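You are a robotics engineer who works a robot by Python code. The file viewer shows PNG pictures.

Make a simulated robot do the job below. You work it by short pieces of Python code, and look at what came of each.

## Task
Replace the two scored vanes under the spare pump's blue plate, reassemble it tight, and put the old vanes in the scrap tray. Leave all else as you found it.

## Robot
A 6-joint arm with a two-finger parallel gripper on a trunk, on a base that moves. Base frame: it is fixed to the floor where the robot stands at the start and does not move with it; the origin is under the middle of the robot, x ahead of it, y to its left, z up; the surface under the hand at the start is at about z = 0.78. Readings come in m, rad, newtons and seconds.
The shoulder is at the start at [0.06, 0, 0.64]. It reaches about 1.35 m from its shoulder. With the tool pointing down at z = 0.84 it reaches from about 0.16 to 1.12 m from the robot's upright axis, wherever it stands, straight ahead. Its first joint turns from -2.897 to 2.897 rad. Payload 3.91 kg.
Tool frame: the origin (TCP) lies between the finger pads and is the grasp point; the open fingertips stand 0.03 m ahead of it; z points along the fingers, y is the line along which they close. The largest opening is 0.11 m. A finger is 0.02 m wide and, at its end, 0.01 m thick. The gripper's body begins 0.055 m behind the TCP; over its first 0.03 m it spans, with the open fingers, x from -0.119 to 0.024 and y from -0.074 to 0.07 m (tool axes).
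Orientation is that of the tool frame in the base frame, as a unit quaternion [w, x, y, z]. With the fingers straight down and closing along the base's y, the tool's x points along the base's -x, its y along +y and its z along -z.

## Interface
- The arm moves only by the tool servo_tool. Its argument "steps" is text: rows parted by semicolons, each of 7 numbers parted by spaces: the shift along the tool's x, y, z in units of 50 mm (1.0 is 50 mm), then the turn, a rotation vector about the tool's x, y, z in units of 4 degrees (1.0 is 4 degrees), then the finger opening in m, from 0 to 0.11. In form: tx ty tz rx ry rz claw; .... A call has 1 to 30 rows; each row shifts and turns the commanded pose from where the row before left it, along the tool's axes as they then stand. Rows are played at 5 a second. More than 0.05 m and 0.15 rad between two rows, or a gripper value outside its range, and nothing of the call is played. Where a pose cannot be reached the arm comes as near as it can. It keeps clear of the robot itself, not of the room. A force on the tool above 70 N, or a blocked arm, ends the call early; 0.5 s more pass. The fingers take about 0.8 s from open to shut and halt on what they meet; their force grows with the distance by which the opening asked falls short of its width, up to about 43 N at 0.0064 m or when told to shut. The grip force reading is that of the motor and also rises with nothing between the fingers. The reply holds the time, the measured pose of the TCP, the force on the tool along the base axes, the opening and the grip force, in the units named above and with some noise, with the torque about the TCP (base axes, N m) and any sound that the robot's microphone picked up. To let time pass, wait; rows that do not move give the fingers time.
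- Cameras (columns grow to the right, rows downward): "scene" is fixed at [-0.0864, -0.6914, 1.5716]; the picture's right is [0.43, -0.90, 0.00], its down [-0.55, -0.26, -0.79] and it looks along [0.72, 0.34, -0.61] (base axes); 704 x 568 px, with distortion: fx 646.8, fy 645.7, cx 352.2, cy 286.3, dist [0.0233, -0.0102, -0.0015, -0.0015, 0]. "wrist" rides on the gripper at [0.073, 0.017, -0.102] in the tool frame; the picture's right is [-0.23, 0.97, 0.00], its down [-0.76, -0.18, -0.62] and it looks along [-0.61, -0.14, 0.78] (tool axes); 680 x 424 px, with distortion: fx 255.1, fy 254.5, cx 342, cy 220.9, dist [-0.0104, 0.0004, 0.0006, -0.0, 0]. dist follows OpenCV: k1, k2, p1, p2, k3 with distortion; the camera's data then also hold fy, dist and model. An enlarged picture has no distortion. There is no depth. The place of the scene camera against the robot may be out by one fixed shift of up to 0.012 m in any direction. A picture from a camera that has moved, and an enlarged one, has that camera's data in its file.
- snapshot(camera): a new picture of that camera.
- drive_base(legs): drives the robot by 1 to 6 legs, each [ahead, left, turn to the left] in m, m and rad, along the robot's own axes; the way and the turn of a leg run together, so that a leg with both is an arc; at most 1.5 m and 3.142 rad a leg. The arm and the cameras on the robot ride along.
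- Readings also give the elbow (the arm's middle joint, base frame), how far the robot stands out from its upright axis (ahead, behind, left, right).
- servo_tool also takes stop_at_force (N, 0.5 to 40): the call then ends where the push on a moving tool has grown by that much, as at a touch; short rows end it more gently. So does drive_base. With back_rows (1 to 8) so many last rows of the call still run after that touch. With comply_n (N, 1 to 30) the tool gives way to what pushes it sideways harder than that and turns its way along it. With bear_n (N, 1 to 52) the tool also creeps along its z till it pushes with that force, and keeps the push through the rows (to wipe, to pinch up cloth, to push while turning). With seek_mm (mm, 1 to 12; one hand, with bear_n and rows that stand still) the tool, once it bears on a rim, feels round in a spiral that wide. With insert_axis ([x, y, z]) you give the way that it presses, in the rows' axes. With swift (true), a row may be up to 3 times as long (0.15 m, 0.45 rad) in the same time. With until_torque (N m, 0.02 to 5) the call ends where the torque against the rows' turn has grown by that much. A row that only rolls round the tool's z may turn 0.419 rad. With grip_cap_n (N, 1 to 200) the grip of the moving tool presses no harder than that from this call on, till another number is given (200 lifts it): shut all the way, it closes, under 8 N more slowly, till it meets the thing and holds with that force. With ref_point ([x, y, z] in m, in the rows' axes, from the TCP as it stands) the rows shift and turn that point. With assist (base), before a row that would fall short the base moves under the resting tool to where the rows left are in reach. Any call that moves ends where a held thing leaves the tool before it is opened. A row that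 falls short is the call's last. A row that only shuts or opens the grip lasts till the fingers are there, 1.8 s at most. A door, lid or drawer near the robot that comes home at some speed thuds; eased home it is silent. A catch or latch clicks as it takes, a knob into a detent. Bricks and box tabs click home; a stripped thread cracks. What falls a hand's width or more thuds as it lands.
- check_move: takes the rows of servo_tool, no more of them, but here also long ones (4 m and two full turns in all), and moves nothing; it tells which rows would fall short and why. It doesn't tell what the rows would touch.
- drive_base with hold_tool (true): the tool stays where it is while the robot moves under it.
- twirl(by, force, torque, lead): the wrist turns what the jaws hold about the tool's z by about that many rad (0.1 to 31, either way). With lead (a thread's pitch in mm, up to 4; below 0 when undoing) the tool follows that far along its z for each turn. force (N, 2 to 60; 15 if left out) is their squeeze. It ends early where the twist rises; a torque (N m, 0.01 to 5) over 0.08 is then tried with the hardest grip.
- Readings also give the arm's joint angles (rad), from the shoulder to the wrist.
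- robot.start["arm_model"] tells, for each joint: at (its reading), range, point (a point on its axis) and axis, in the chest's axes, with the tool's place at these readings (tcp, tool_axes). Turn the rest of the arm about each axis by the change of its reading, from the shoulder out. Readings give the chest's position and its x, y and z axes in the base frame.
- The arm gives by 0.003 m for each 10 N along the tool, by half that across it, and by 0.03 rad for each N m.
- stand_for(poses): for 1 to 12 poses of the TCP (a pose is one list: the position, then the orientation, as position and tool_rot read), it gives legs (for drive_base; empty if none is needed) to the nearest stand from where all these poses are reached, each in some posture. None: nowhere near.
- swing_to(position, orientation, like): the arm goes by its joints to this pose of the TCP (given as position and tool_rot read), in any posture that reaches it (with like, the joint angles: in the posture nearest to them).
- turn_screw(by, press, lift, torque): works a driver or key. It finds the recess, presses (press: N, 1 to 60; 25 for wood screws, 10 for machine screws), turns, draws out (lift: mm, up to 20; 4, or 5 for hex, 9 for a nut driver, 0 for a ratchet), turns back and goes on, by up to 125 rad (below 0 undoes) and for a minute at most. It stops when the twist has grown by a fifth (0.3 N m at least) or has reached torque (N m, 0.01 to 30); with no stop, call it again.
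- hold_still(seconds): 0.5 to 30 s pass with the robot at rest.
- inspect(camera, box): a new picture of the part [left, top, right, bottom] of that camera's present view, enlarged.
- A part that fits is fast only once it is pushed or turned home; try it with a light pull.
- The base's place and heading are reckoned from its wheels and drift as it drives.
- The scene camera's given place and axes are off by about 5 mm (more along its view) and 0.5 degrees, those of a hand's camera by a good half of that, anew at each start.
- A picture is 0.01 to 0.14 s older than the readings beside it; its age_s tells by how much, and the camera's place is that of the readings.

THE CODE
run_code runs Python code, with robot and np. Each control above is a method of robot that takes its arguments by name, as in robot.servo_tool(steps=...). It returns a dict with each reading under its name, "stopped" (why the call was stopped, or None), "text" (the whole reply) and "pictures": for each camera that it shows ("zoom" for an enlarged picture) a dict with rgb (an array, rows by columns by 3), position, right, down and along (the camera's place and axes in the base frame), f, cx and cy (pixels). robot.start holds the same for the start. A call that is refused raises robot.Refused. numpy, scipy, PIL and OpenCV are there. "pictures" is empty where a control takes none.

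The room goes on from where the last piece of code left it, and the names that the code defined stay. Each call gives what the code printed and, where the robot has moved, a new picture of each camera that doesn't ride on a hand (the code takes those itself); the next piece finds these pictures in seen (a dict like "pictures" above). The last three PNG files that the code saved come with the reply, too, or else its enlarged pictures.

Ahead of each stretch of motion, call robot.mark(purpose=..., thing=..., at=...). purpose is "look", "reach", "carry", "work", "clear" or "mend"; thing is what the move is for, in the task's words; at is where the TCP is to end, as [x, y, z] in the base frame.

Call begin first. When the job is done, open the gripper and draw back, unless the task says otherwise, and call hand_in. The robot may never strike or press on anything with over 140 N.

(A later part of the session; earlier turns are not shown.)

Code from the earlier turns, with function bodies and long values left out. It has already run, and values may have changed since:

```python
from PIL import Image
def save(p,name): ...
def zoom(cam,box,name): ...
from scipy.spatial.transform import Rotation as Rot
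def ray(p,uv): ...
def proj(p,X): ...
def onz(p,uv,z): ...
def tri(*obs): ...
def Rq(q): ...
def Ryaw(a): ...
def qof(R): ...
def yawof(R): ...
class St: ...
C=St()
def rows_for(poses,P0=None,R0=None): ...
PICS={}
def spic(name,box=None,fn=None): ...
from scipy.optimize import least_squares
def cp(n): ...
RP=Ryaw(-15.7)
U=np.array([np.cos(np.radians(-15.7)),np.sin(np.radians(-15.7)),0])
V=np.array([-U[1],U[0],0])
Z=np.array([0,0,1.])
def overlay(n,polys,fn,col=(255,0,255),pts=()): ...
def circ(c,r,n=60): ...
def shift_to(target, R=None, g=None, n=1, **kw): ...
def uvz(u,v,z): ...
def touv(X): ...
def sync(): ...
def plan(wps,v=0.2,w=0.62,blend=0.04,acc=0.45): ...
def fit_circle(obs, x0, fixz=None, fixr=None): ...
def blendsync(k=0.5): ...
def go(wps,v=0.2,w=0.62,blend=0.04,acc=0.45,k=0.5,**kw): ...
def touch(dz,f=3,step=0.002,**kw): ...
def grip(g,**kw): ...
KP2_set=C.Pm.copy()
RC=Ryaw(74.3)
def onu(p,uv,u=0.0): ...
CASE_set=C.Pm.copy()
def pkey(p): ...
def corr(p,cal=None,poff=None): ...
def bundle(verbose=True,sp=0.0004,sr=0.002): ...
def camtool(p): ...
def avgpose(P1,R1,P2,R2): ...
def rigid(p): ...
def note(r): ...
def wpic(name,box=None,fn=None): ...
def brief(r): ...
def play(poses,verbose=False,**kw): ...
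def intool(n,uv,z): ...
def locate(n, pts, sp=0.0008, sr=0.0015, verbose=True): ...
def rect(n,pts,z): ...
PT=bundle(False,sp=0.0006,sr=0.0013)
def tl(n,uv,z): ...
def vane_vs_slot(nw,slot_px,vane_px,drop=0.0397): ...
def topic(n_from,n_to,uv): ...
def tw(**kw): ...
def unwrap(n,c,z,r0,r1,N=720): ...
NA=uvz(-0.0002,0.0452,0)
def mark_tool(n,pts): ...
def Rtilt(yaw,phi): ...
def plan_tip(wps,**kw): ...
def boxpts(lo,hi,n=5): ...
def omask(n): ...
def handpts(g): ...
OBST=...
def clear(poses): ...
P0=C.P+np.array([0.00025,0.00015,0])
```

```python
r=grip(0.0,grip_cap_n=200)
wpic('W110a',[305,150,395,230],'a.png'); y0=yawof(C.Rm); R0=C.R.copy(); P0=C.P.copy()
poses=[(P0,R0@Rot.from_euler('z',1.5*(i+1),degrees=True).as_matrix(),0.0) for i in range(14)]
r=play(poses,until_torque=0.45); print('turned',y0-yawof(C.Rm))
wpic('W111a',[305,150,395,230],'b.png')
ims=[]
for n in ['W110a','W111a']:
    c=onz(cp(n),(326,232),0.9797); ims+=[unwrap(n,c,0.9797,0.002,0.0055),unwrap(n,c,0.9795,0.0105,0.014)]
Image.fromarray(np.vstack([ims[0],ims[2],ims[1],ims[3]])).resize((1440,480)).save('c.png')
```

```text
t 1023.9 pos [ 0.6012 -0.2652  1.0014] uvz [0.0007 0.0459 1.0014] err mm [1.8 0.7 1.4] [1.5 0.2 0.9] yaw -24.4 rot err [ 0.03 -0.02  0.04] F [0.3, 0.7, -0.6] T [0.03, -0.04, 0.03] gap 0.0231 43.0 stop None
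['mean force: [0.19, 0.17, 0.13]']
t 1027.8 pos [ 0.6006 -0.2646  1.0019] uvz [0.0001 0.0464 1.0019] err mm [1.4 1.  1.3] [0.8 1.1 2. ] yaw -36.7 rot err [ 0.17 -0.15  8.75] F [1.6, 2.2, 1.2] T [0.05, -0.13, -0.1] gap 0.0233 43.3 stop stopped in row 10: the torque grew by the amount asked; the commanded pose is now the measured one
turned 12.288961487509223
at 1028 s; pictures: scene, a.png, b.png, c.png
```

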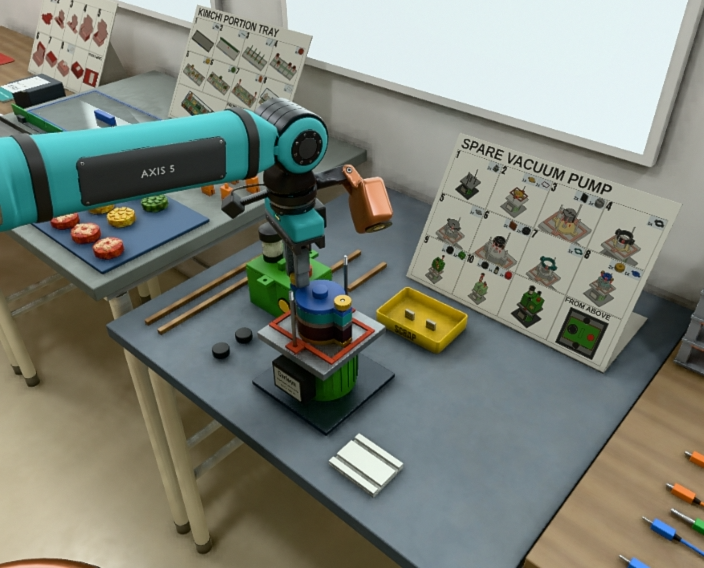

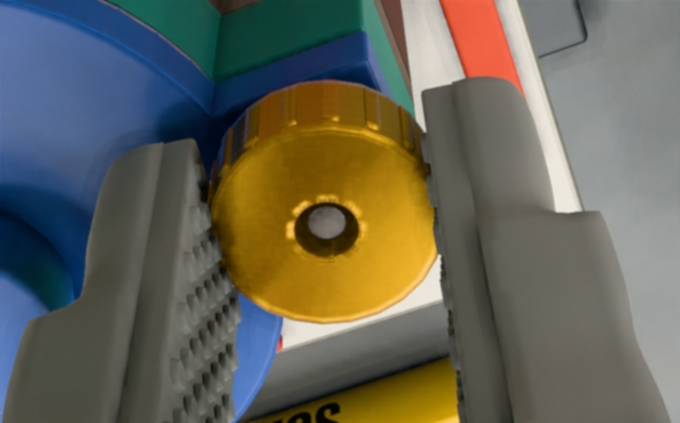

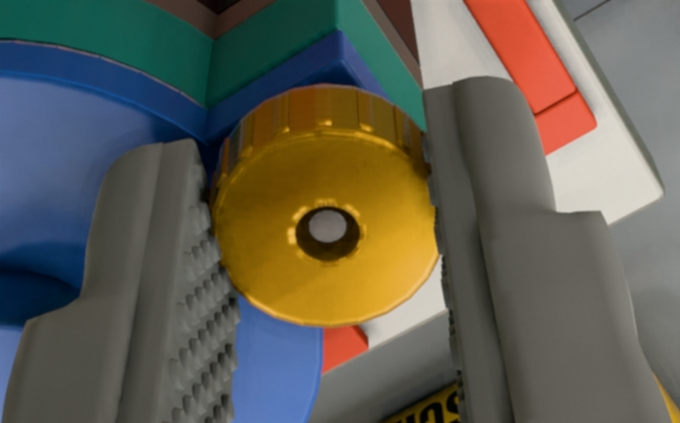

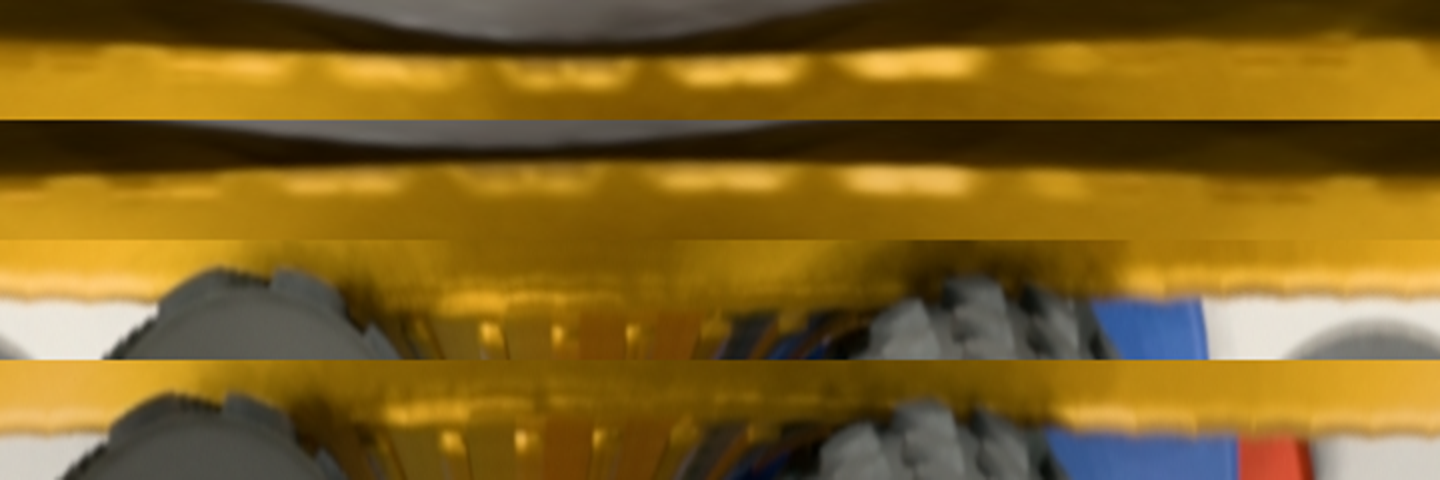

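```python
sync()
robot.mark(purpose='clear',thing='left brass nut',at=list(NA+1.04*Z))
r=grip(0.036); blendsync(0.5)
CS=cp('W19a')['P'].copy(); print(touv(CS),touv(CASE_set))
CS_T=(CS+CASE_set)/2*[1,1,0]
robot.mark(purpose='reach',thing='handle of the green pump case',at=list(CS_T+0.906*Z))
r=go([(C.P*[1,1,0]+1.05*Z,Ryaw(-30),0.036),(uvz(0.07,0.14,1.055),Ryaw(35),0.058),(CS_T+1.0*Z,RC,0.058),(CS_T+0.94*Z,RC,0.058),(CS_T+0.906*Z,RC,0.058,0.08)],blend=0.025,w=0.7,k=0)
wpic('W112a',[200,60,500,270],'a.png'); save(PICS['W19a'],'b.png'); spic('S112a',[280,262,360,332],'c.png')
```

```text
t 1028.6 pos [ 0.5995 -0.2656  1.0015] uvz [-0.0007  0.0451  1.0015] err mm [-1.1 -1.1 -0.1] [-1.  -0.9 -0.8] yaw -36.2 rot err [0.1  0.07 0.46] F [0.1, 0.1, -0.9] T [0.01, -0.03, 0.0] gap 0.0362 0.0 stop None
['mean force: [1.01, 0.74, 0.3]']
[0.1103 0.1906 0.9055] [0.1108 0.1902 0.9055]
t 1033.1 pos [ 0.7457 -0.1544  0.9058] uvz [0.1099 0.1918 0.9058] err mm [-0.5  1.6  0.1] [ 0.1  1.3 -0.5] yaw 74.2 rot err [-0.07  0.05 -0.12] F [-0.2, -0.5, -0.2] T [0.0, -0.02, 0.01] gap 0.0583 0.1 stop None
at 1033 s; pictures: scene, a.png, b.png, c.png
```

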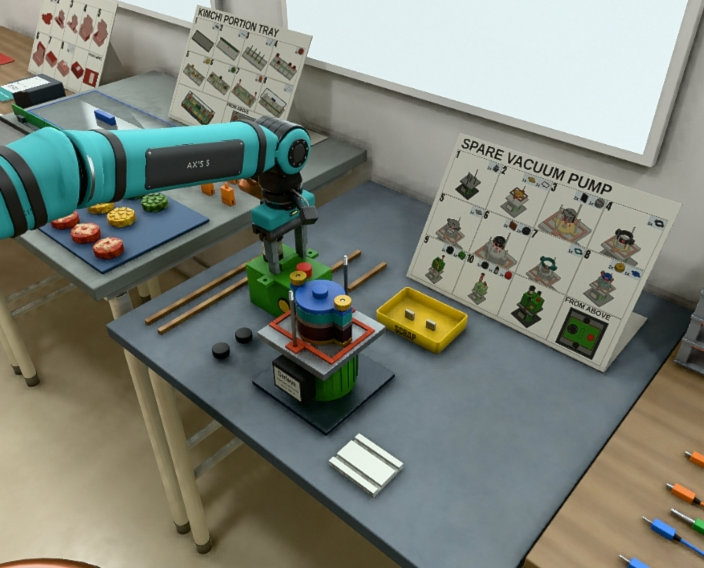

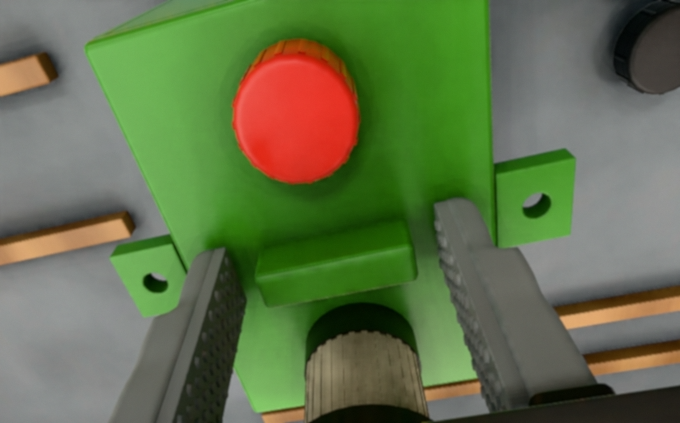

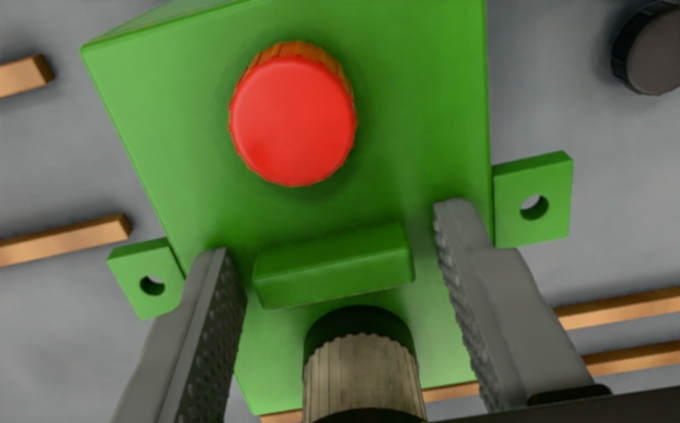

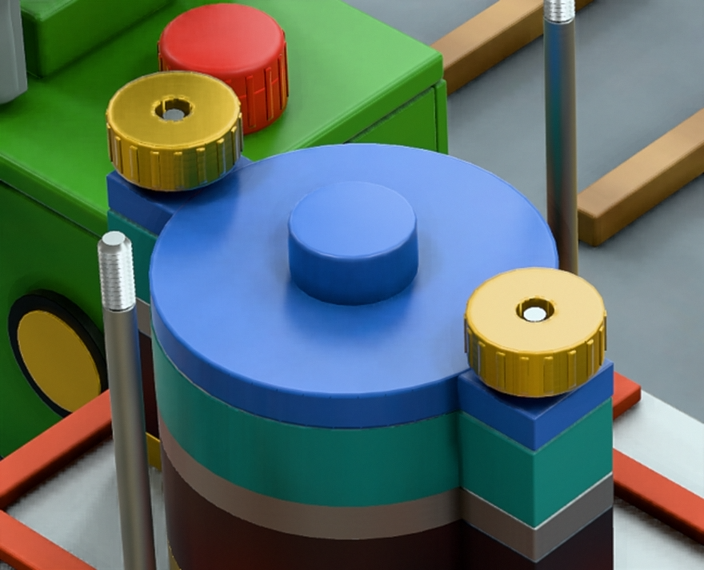

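```python
r=grip(0.0,grip_cap_n=200); wpic('W113a',[200,60,500,270],'c.png')
robot.mark(purpose='carry',thing='green pump case back onto the pump',at=list(uvz(0,0,1.026)))
r=go([(C.P+0.02*Z,RC,0.0,0.05),(C.P*[1,1,0]+1.15*Z,RC,0.0),(uvz(0,0,1.15),RC,0.0),(uvz(0,0,1.116),RC,0.0,0.05)],v=0.15,acc=0.25,blend=0.025,k=0)
wpic('W114a',[200,0,500,270],'a.png'); spic('S114a',[245,190,395,370],'b.png')
```

```text
t 1034.1 pos [ 0.7457 -0.1548  0.9052] uvz [0.11   0.1913 0.9052] err mm [ 0.1  1.3 -1. ] [-0.6  0.8 -0.7] yaw 74.6 rot err [-0.03 -0.01  0.25] F [-1.5, 0.0, 0.4] T [0.02, 0.03, -0.03] gap 0.0437 42.9 stop None
['mean force: [-0.53, 0.01, 0.06]']
t 1038.9 pos [ 0.5884 -0.3095  1.1166] uvz [ 0.0005 -0.0002  1.1166] err mm [ 1.2 -0.1  0.3] [-0.3 -0.5  1. ] yaw 74.6 rot err [-0.05  0.14  0.25] F [-0.2, -0.1, -6.3] T [-0.04, 0.0, -0.02] gap 0.0437 42.9 stop None
at 1039 s; pictures: scene, c.png, a.png, b.png
```

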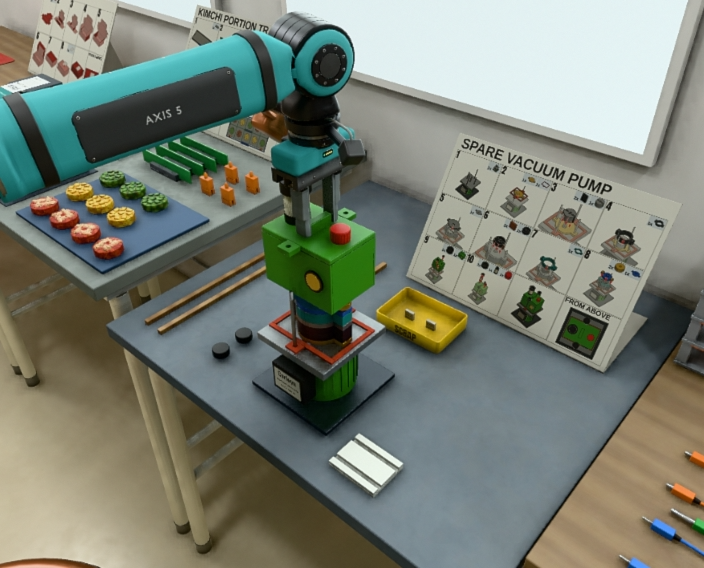

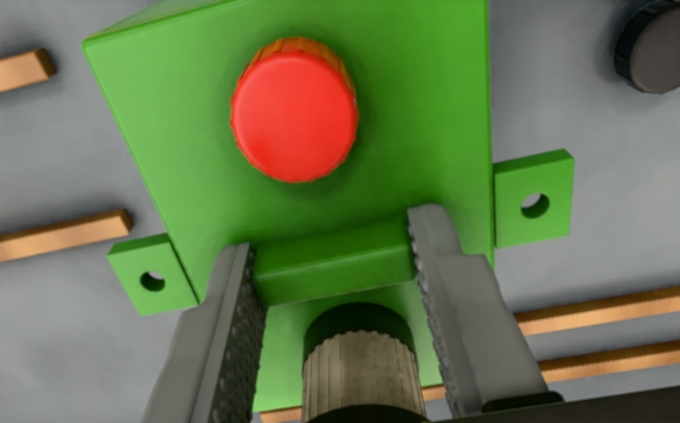

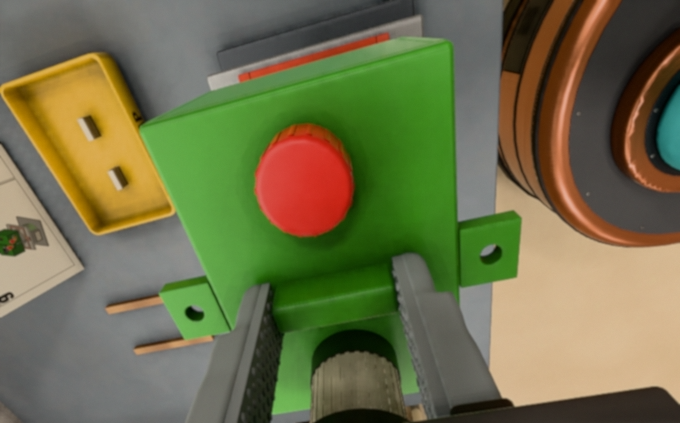

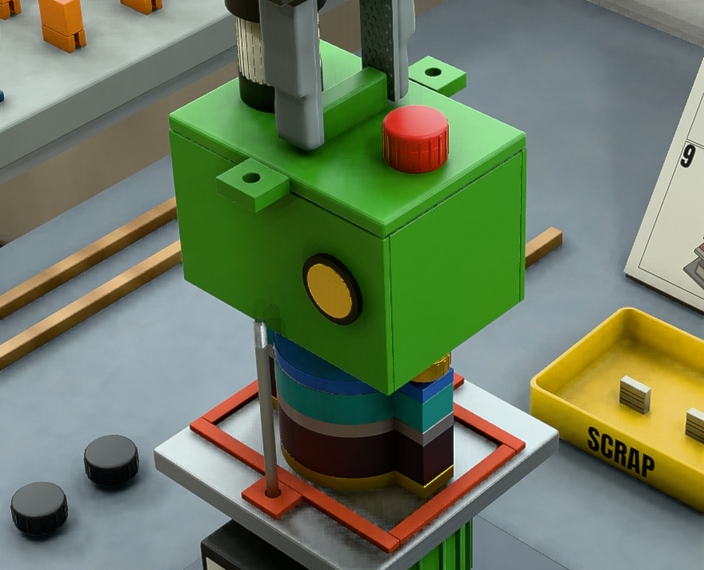

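```python
Pt,Rt=locate('W114a',[('fl-',421,16),('fl2-',207,77)])
for nm,w,s in [('near hole',(491,254),(251,177)),('far hole',(194,314),(432,72))]:
    X,e=tri((cp('W114a'),w),(cp('S114a'),s)); print(nm,touv(X),e)
zb=Pt[2]-0.1255
print('bottom corners',[touv(onz(cp('S114a'),uv,zb)) for uv in [(183,279),(390,395),(524,298)]])
print(touv(PT['stud1']),touv(PT['stud2']))
```

```text
W114a true uvz [ 0.0009 -0.0004  1.1166] yaw 74.56 tilt [-0.1 -0.1] cmd [0.    0.    1.116] res [-0.5 -0.1  0.1 -0. ]
near hole [-0.0572 -0.0012  1.0828] [0.0002, 0.0002]
far hole [ 0.0596 -0.0002  1.0817] [0.0002, 0.0002]
bottom corners [array([-0.0463,  0.0651,  0.9911]), array([-0.0455, -0.0674,  0.9911]), array([ 0.0475, -0.0667,  0.9911])]
[-0.058   0.0004  1.0056] [ 0.0579 -0.0003  1.0058]
at 1039 s; pictures: none, as the robot has not moved
```

```python
P0=C.P.copy(); d=-0.0008*U+0.0005*V; R1=Rot.from_euler('z',-0.55,degrees=True).as_matrix()@C.R
zs=np.r_[0.002,0.005,np.arange(0.009,0.0651,0.004),0.0665]
r=play([(P0+d*min(1,(i+1)/2)-z*Z,R1,0.0) for i,z in enumerate(zs)],stop_at_force=6)
wpic('W115a',[200,40,500,270],'a.png'); spic('S115a',[262,225,382,325],'b.png'); spic('S115b',[250,290,390,390],'c.png')
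```

```text
t 1043.0 pos [ 0.5874 -0.3078  1.0496] uvz [-0.001   0.0012  1.0496] err mm [-0.2  1.4  0. ] [0.2 0.1 0.2] yaw 74.0 rot err [0.01 0.14 0.22] F [-1.1, 0.9, -6.2] T [0.0, -0.01, -0.02] gap 0.0437 43.2 stop None
at 1043 s; pictures: scene, a.png, b.png, c.png
```

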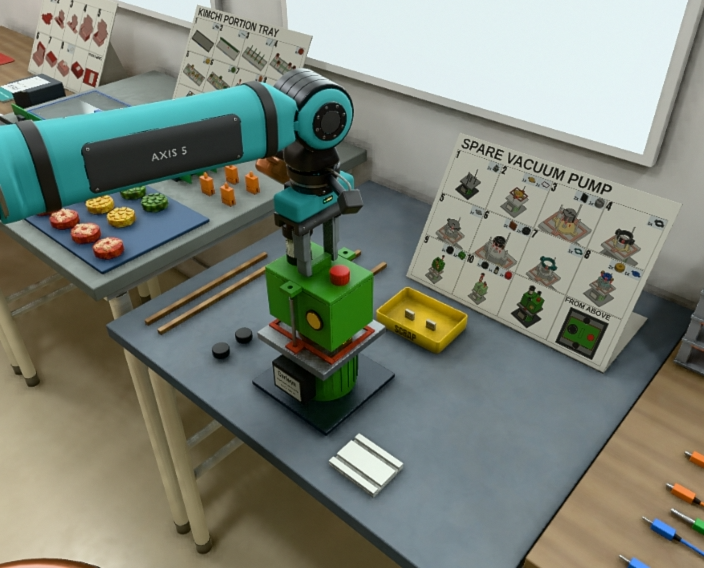

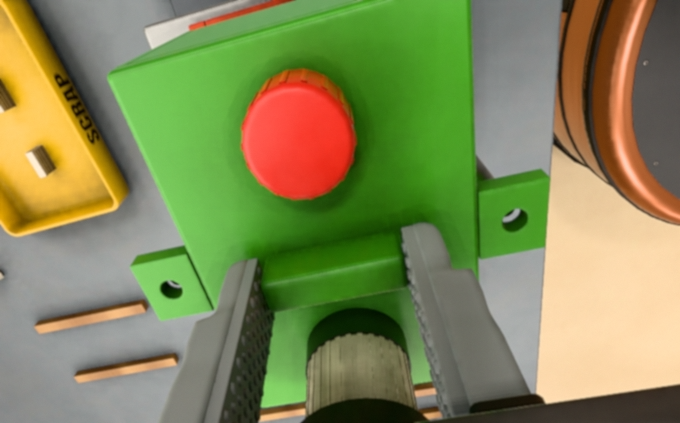

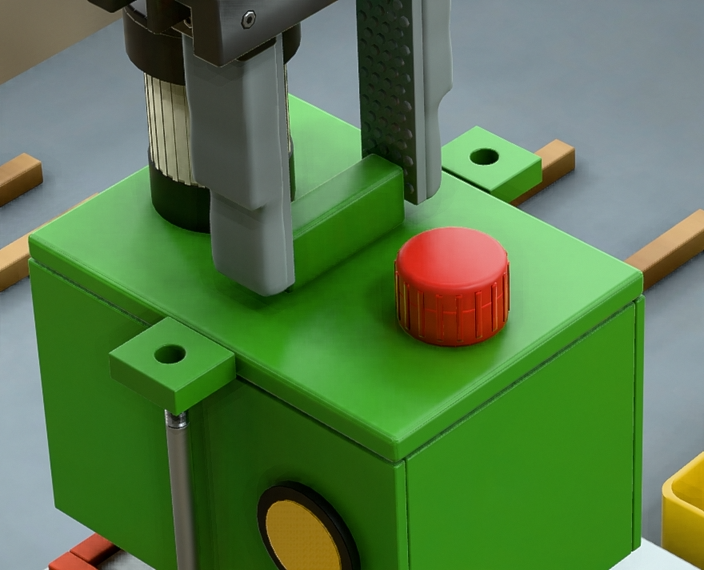

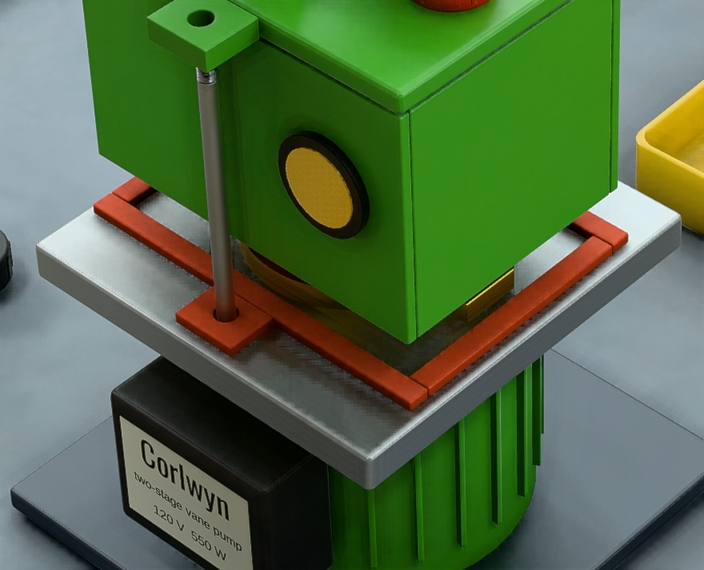

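```python
Pt,Rt=locate('W115a',[('fl2-',144,29)])
H=[]
for nm,w,s in [('near hole',(514,220),(170,354)),('far hole',(171,289),(483,156))]:
    X,e=tri((cp('W115a'),w),(cp('S115a'),s)); print(nm,touv(X),e,touv(onz(cp('S115a'),s,Pt[2]-0.0323))); H.append(touv(X))
print(np.mean(H,0))
```

```text
W115a true uvz [-0.0006  0.0007  1.0497] yaw 73.96 tilt [-0.12 -0.05] cmd [-0.0008  0.0005  1.0495] res [-0.5 -0.2]
near hole [-0.0584  0.0005  1.013 ] [0.0002, 0.0002] [-0.0622 -0.0037  1.0174]
far hole [ 0.0567 -0.0011  1.014 ] [0.0004, 0.0004] [ 0.0527 -0.0043  1.0174]
[-0.0009 -0.0003  1.0135]
at 1043 s; pictures: none, as the robot has not moved
```

```python
wpic('W115b',[200,60,500,270],'a.png'); save(PICS['W113a'],'b.png')
print(mark_tool('S115a',[[0,0,0.03]]).shape)
Image.fromarray(mark_tool('S115a',[[0.0232,0.0459,-0.0643],[0.0095,0.0228,0.03],[0.0095,-0.0228,0.03]])).save('c.png')
```

```text
(570, 704, 3)
at 1043 s; pictures: a.png, b.png, c.png
```

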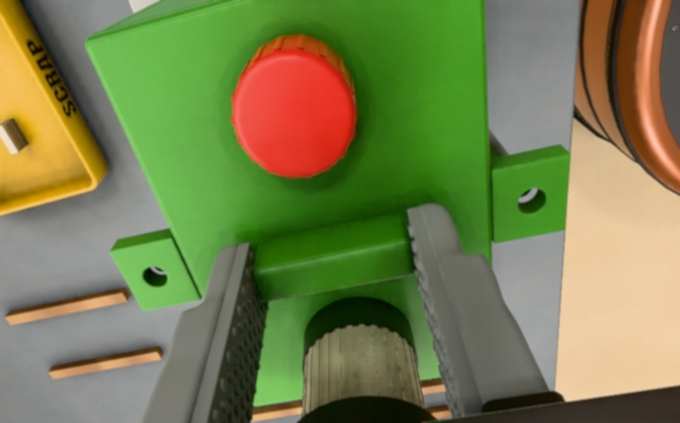

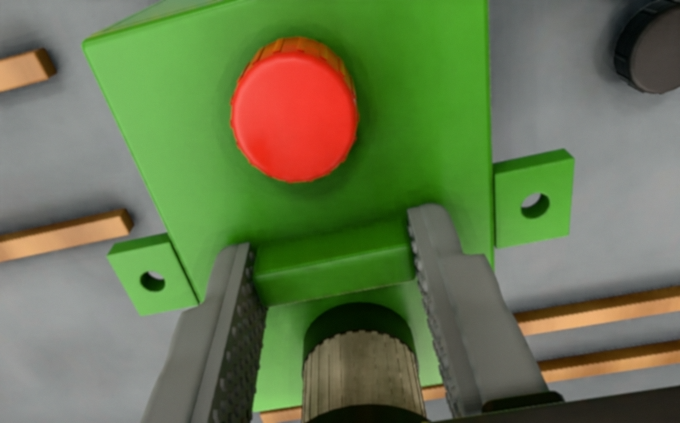

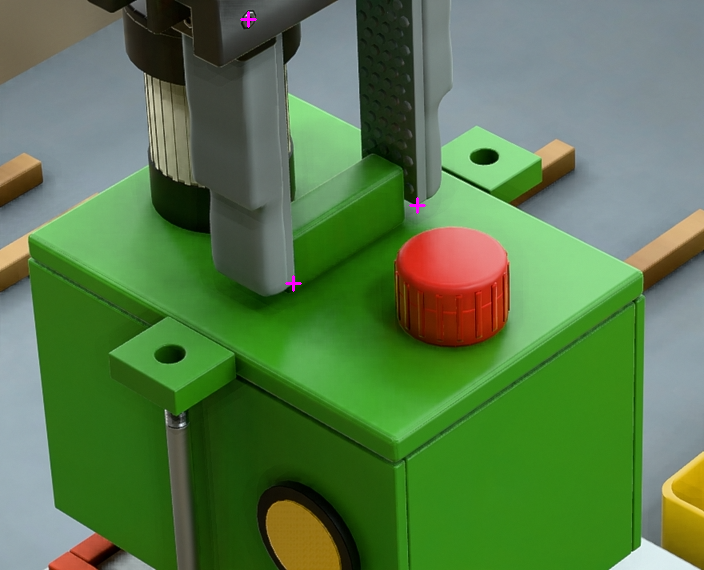

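```python
P0=C.P.copy(); d=0.0004*U+0.0002*V; R1=Rot.from_euler('z',0.15,degrees=True).as_matrix()@C.R
zs=np.r_[0.0005,np.arange(0.002,0.0241,0.002)]
r=play([(P0+d-z*Z,R1,0.0) for z in zs],stop_at_force=11)
wpic('W116a',[200,60,500,270],'a.png'); spic('S116a',[250,290,390,390],'b.png'); save(PICS['S16b'],'c.png')
```

```text
t 1045.8 pos [ 0.5869 -0.3086  1.0289] uvz [-0.0012  0.0003  1.0289] err mm [-1.  -0.6  3.3] [-0.8  0.2  3.5] yaw 74.0 rot err [0.08 0.02 0.11] F [-1.4, -0.3, 4.2] T [0.05, -0.07, 0.04] gap 0.0437 42.5 stop None
at 1046 s; pictures: scene, a.png, b.png, c.png
```

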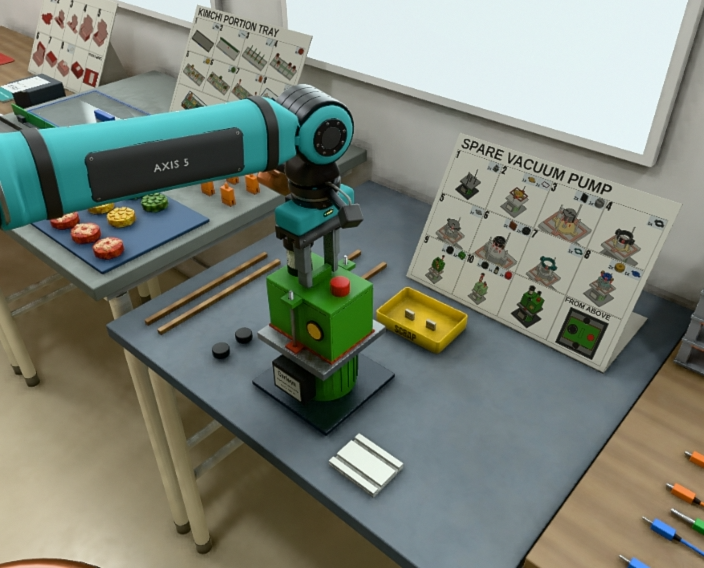

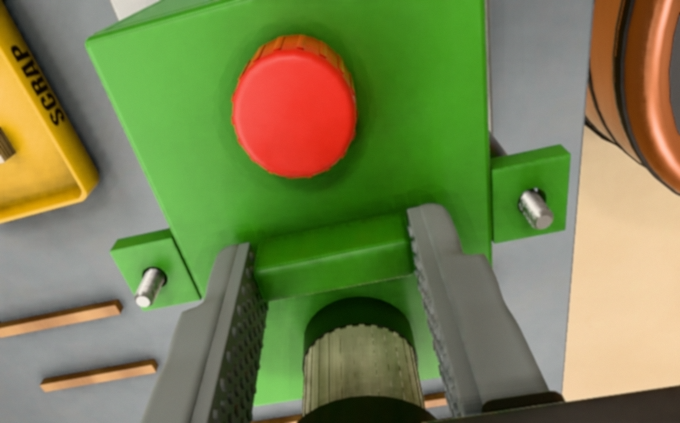

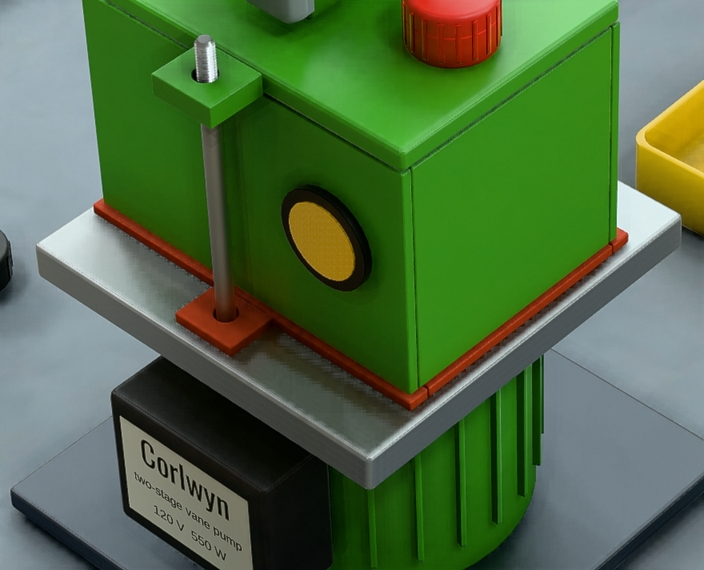

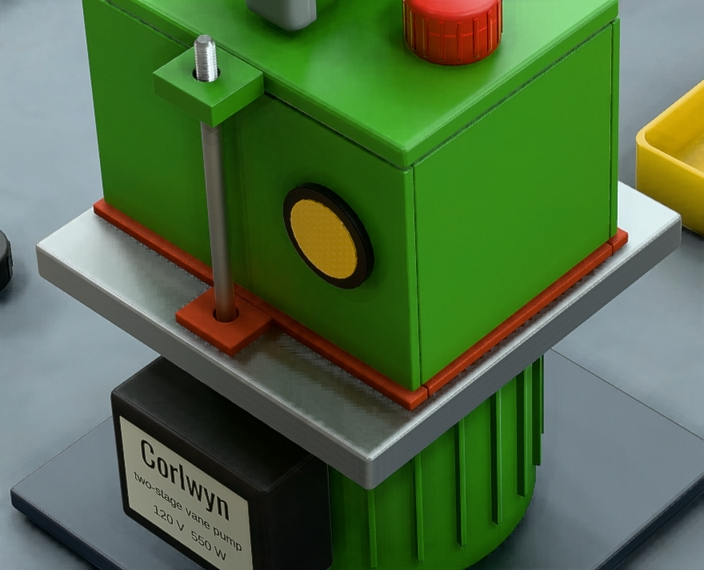

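```python
OBST.update(case=([-0.047,-0.067,0.9],[0.047,0.067,0.994]),lugs=([-0.069,-0.013,0.985],[0.069,0.013,0.995]),filt=([-0.023,0.018,0.99],[0.023,0.064,1.067]),red=([-0.015,-0.057,0.99],[0.015,-0.027,1.012]))
robot.mark(purpose='clear',thing='green pump case',at=list(uvz(0,0,1.12)))
P1=C.P+0.0026*Z+0.0003*U
r=play([(P1,C.R,0.0),(P1,C.R,0.058)])
spic('S117a',[255,205,385,325],'c.png')
K2_T=(cp('W13a')['P']+KP2_set)/2*[1,1,0]; print(touv(cp('W13a')['P']),touv(KP2_set))
robot.mark(purpose='reach',thing='far black knob of the pump case',at=list(K2_T+0.814*Z))
blendsync(0.3)
ps=plan([(uvz(0,0,1.125),RC,0.058),(uvz(-0.01,0.11,1.125),Ryaw(35),0.05),(K2_T+1.04*Z,Ryaw(-5),0.044),(K2_T+0.96*Z,RP,0.044),(K2_T+0.85*Z,RP,0.044),(K2_T+0.814*Z,RP,0.044,0.1)],blend=0.03,w=0.7)
print(len(ps),clear(ps[3:]))
r=play(ps)
wpic('W118a',[260,110,430,250],'a.png'); save(PICS['W13a'],'b.png')
```

```text
t 1046.6 pos [ 0.5881 -0.3087  1.0284] uvz [-0.      0.0005  1.0284] err mm [-0.1  0.6  0.3] [ 0.1 -1.1  0.3] yaw 74.0 rot err [0.14 0.1  0.14] F [0.3, -0.1, 1.2] T [-0.02, 0.01, -0.04] gap 0.0578 0.0 stop None
[-0.0174  0.1791  0.8146] [-0.0174  0.1798  0.8142]
21 [(('fing', 'table'), np.float64(4.0)), (('fing', 'filt'), np.float64(25.9)), (('orange', 'flange'), np.float64(26.6)), (('orange', 'case'), np.float64(36.9)), (('body', 'flange'), np.float64(47.5))]
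t 1051.2 pos [ 0.6197 -0.1318  0.8133] uvz [-0.0175  0.1793  0.8133] err mm [ 0.4  0.2 -0.9] [-0.6 -0.5 -0.5] yaw -15.4 rot err [0.02 0.01 0.33] F [-1.0, 0.4, -0.1] T [0.02, 0.03, 0.0] gap 0.0437 0.0 stop None
at 1051 s; pictures: scene, c.png, a.png, b.png
```

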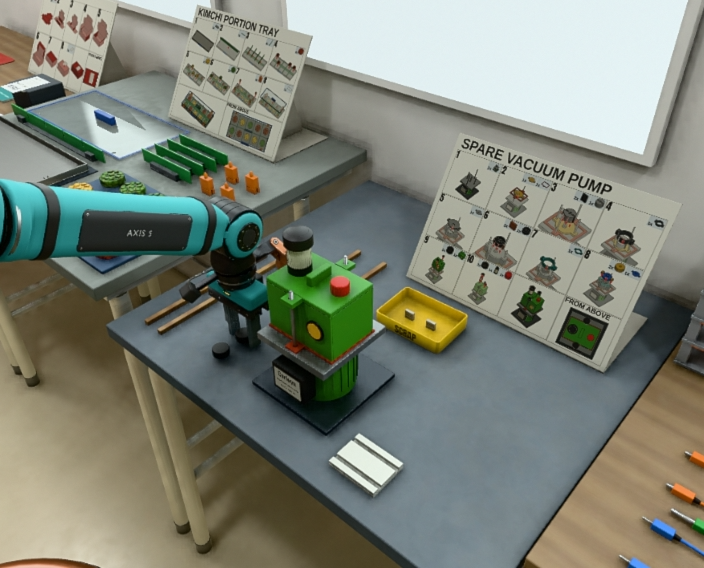

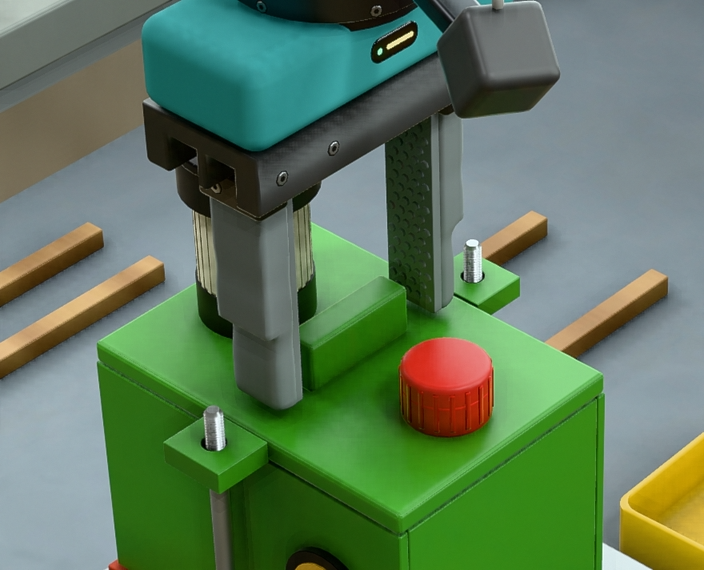

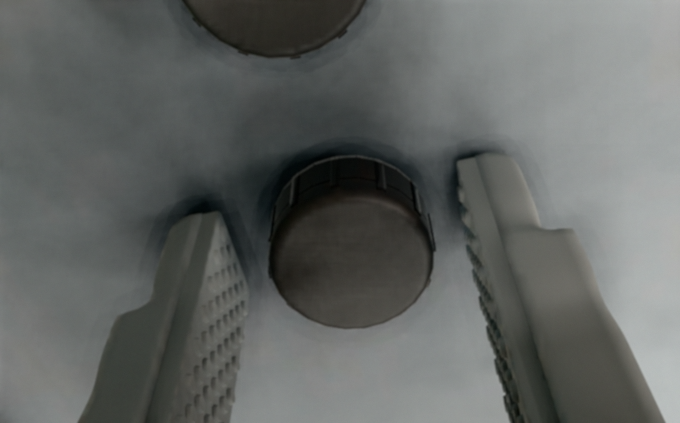

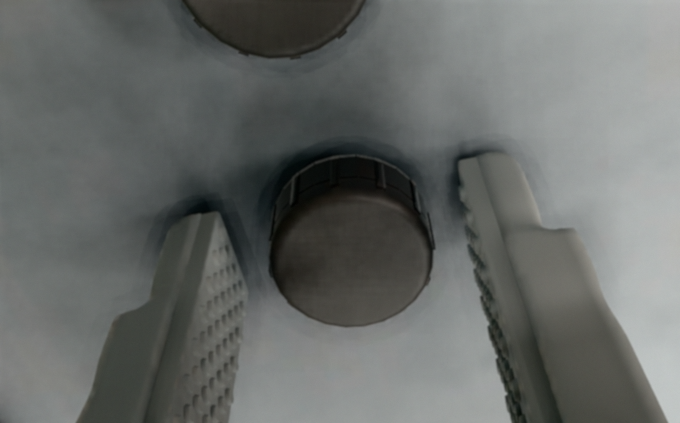

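```python
P1=C.P+C.R@[0,0.0005,0]
r=play([(P1,C.R,0.04),(P1,C.R,0.0)],grip_cap_n=30); wpic('W119a',[260,110,430,250],'c.png')
K2=uvz(0.0579,-0.0003,0); K1=uvz(-0.058,0.0003,0)
robot.mark(purpose='carry',thing='far black knob onto its stud',at=list(K2+1.031*Z))
ps=plan([(C.P+0.02*Z,RP,0.0,0.06),(uvz(0.03,0.18,1.02),RP,0.0),(uvz(0.062,0.09,1.07),RP,0.0),(K2+1.07*Z,RP,0.0),(K2+1.044*Z,RP,0.0,0.05)],v=0.15,acc=0.25,blend=0.022)
print(len(ps),clear(ps[3:]))
r=play(ps)
wpic('W120a',[240,70,440,250],'a.png'); spic('S120a',[315,220,380,280],'b.png')
```

```text
t 1052.8 pos [ 0.6204 -0.1321  0.814 ] uvz [-0.0168  0.1793  0.814 ] err mm [ 1.4 -0.2 -0.1] [-0.5 -1.5  0. ] yaw -15.8 rot err [-0.25  0.03 -0.07] F [-0.1, -0.1, 0.1] T [-0.03, 0.03, 0.05] gap 0.0289 25.7 stop None
20 [(('fing', 's2'), np.float64(11.2)), (('fing', 'lugs'), np.float64(19.0)), (('fing', 'case'), np.float64(20.0)), (('fing', 'filt'), np.float64(23.9)), (('fing', 'red'), np.float64(33.3))]
t 1057.2 pos [ 0.6439 -0.3247  1.0439] uvz [0.058  0.0002 1.0439] err mm [ 0.6  0.2 -0.1] [-0.1  0.7 -0.1] yaw -15.8 rot err [-0.21  0.06 -0.08] F [0.7, 0.3, 0.2] T [0.01, 0.06, -0.01] gap 0.0289 25.8 stop None
at 1057 s; pictures: scene, c.png, a.png, b.png
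```

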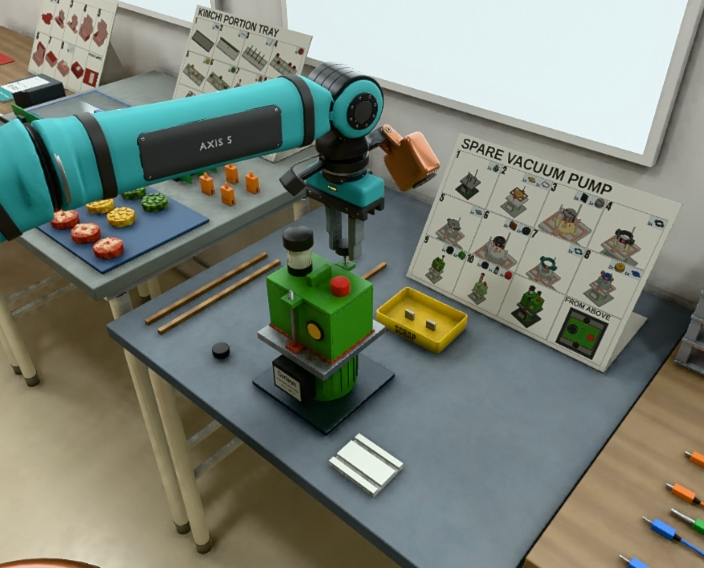

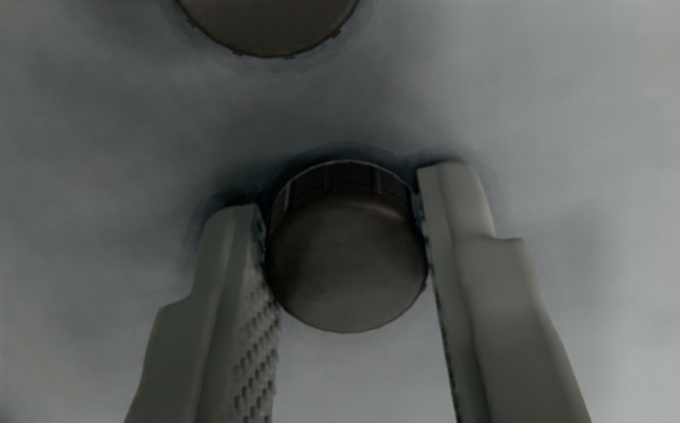

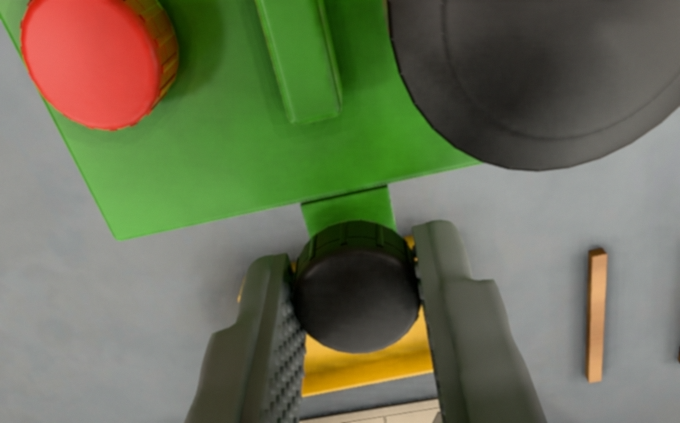

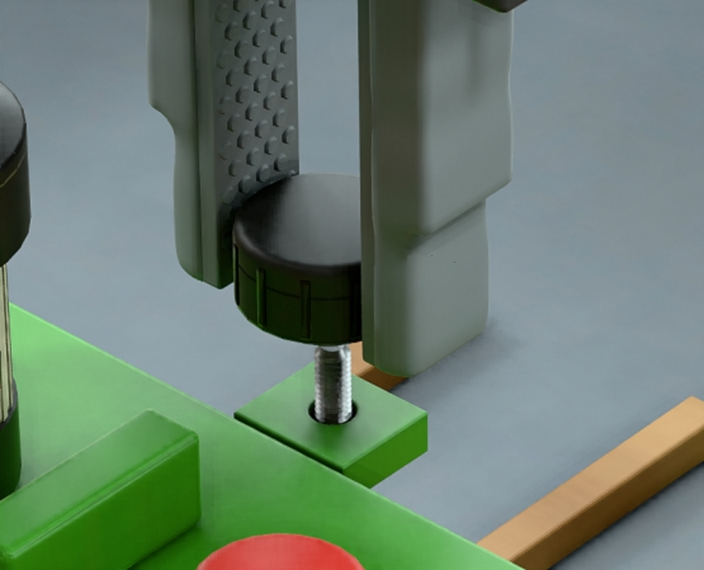

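```python
Pt,Rt=locate('W120a',[('c4',116,240),('hd+',343,115),('hd-',292,126),('lug2i-',300,204)])
print('in hand',tl('W119a',(346,266),0.7983), 'orig',tl('W9a',(345,265),1.012), touv(cp('W9a')['P']))
def knob_fit(ns,pts,zt):
    # outline of the knob's body in a scene picture: left edge, bottom edge, top edge
    p=cp(ns)
    def f(x):
        c=uvz(x[0],x[1],x[2]); t=proj(p,circ(c-0.001*Z,0.0143,180)); b=proj(p,circ(c-0.0125*Z,0.0143,180))
        return [t[:,0].min()-pts[0],t[:,1].min()-pts[1],b[:,1].max()-pts[2],(x[2]-zt)*1e5]
    s=least_squares(f,[0.058 if pts[3] else -0.058,0,zt],x_scale=0.001); return s.x,np.round(s.fun,1)
print('orig',knob_fit('S2c',(231,122,352,1),1.012))
print('now',knob_fit('S120a',(233,174,346,1),Pt[2]-0.016))
print(touv(onz(cp('W120a'),(356,302),Pt[2]-0.016)))
```

```text
W120a true uvz [0.0587 0.0003 1.0435] yaw -15.75 tilt [ 0.03 -0.21] cmd [ 0.0579 -0.0003  1.044 ] res [ 1.8  0.5 -1.2 -0.7  0.7 -0.8 -1.   1.4]
in hand [ 0.001  -0.0001  0.0157] orig [-0.0001 -0.0005  0.0178] [0.057  0.0002 1.0298]
orig (array([0.0572, 0.0004, 1.012 ]), array([ 0. ,  8.8, -8.3,  0. ]))
now (array([0.0587, 0.0021, 1.0275]), array([ 0. ,  6.3, -5.9,  0. ]))
[0.0581 0.     1.0275]
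at 1057 s; pictures: none, as the robot has not moved
```

```python
P0=C.P+0.0001*U
r=play([(P0-0.0014*(i+1)*Z,C.R,0.0) for i in range(12)],stop_at_force=5)
wpic('W121a',[260,110,430,250],'a.png'); spic('S121a',[320,238,370,283],'b.png'); save(PICS['S2c'],'c.png')
```

```text
t 1060.2 pos [ 0.6439 -0.3248  1.0304] uvz [0.0581 0.0001 1.0304] err mm [0.6 0.8 2.9] [-0.3 -0.1  3.6] yaw -15.8 rot err [-0.18  0.11 -0.07] F [-4.1, 0.5, 0.8] T [0.01, 0.01, 0.01] gap 0.0289 25.6 stop stopped in row 12: the force on the tool changed by as much as was asked; the commanded pose now lies on the row's line, as far along as the tool got
at 1060 s; pictures: scene, a.png, b.png, c.png
```

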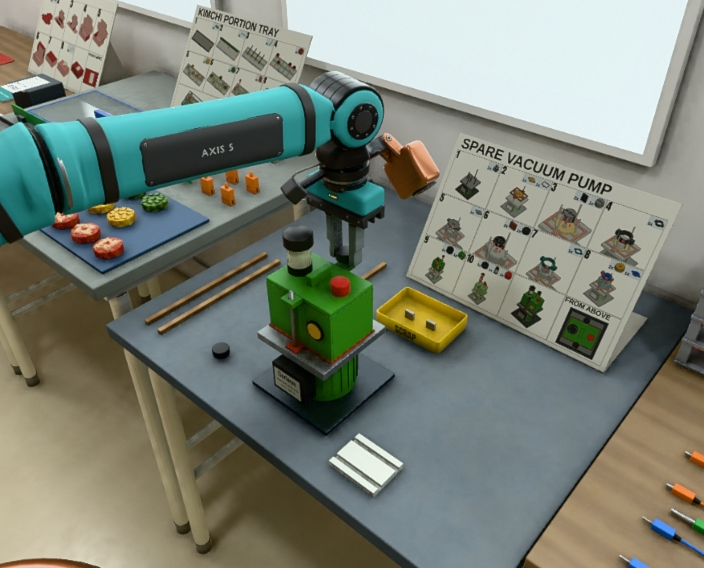

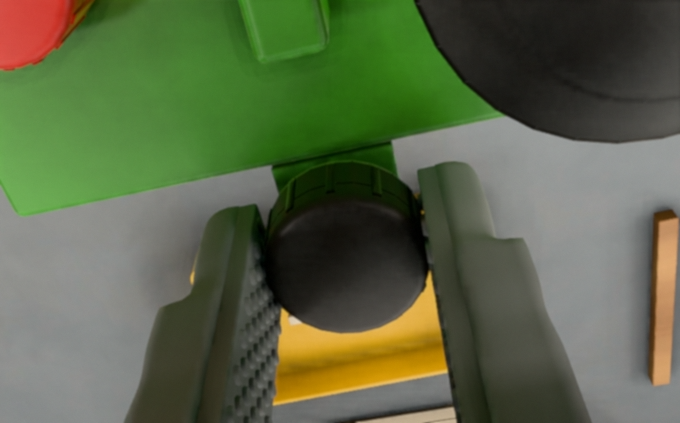

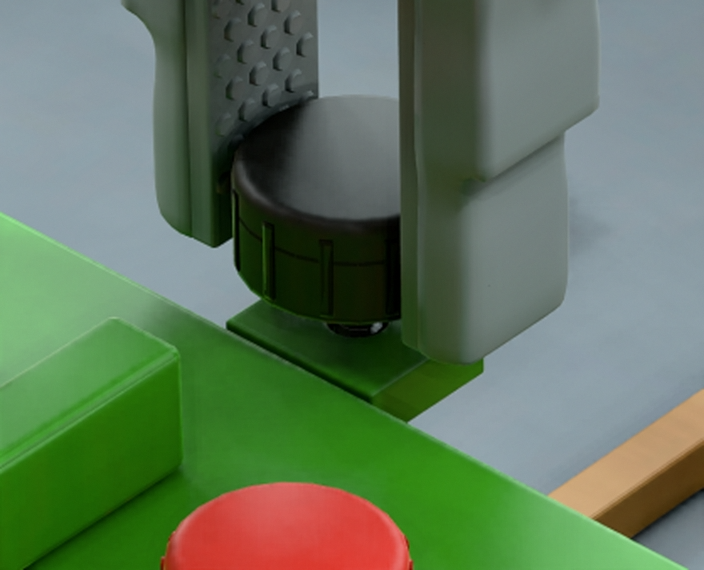

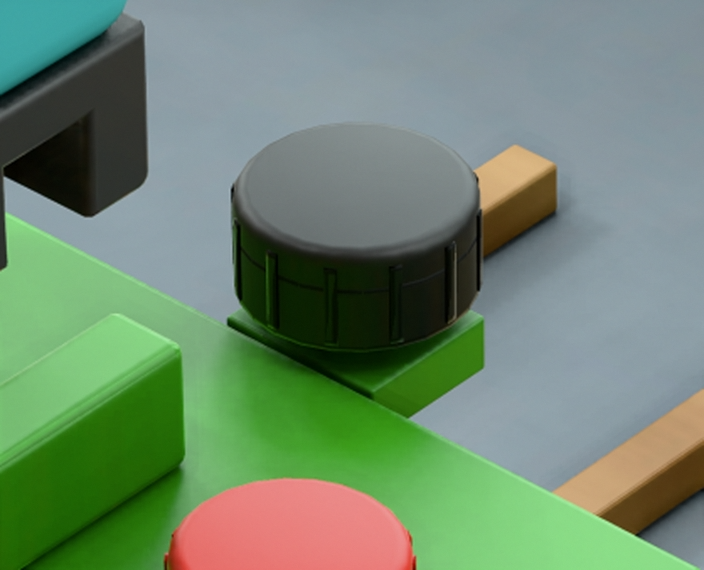

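```python
robot.mark(purpose='work',thing='far black knob of the pump case',at=list(K2+1.027*Z))
r=tw(by=31,force=15,torque=0.4,lead=1.0)
wpic('W122a',[260,110,430,250],'a.png'); spic('S122a',[320,238,370,283],'b.png')
```

```text
['time: 1121.7', 'position: [0.6425, -0.3247, 1.0268]', 'tool_rot: [0.002, 0.999, 0.035, -0.007]', 'force: [0.3, 0.3, -0.6]', 'mean force: [-0.58, -0.13, -0.09]', 'torque: [0.0, -0.02, -0.01]', 'finger_gap: 0.0453', 'finger_force: 0.0', 'joint angles: [0.506, 0.119, 0.0, 1.513, -0.01, 1.515, 2.566]', 'fingers rolled: 18.5', 'strokes: 7'] uvz [ 0.057  -0.0003  1.0275] yaw -176.0
at 1122 s; pictures: scene, a.png, b.png
```

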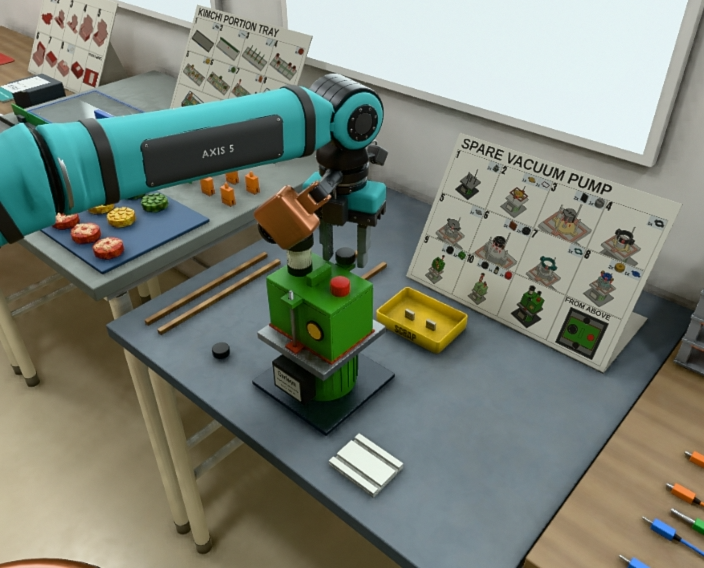

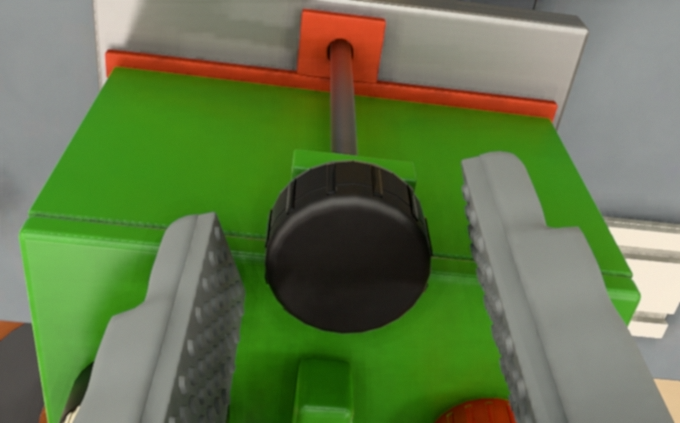

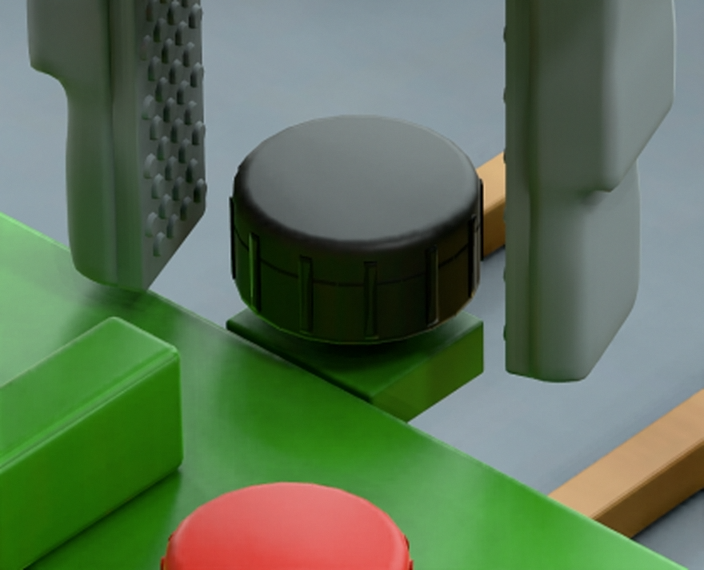

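```python
r=play([(C.P+0.0015*Z,C.R,C.g)],grip_cap_n=200)
r=tw(by=20,force=15,torque=0.42,lead=1.0)
wpic('W123a',[305,150,395,230],'a.png'); spic('S123a',[320,238,370,283],'b.png')
```

```text
t 1122.3 pos [ 0.643  -0.3254  1.0289] uvz [ 0.0573 -0.0007  1.0289] err mm [ 0.5 -0.3 -0.8] [-0.1 -0.8  0.5] yaw -176.0 rot err [ 0.01  0.04 -0.02] F [0.2, 0.1, 0.5] T [-0.03, 0.0, -0.03] gap 0.0453 0.0 stop None
['time: 1174.2', 'position: [0.6448, -0.3248, 1.0274]', 'tool_rot: [-0.004, 0.452, 0.892, -0.004]', 'force: [0.2, -0.4, -0.1]', 'mean force: [-0.29, 0.0, 0.36]', 'torque: [-0.01, -0.01, -0.02]', 'finger_gap: 0.0457', 'finger_force: 0.0', 'joint angles: [0.506, 0.12, 0.0, 1.51, -0.009, 1.515, 0.435]', 'fingers rolled: 7.208', 'strokes: 6', 'stopped: the twist at the wrist rose to the torque asked for'] uvz [ 0.0586 -0.0001  1.0279] yaw -53.8
at 1174 s; pictures: scene, a.png, b.png
```

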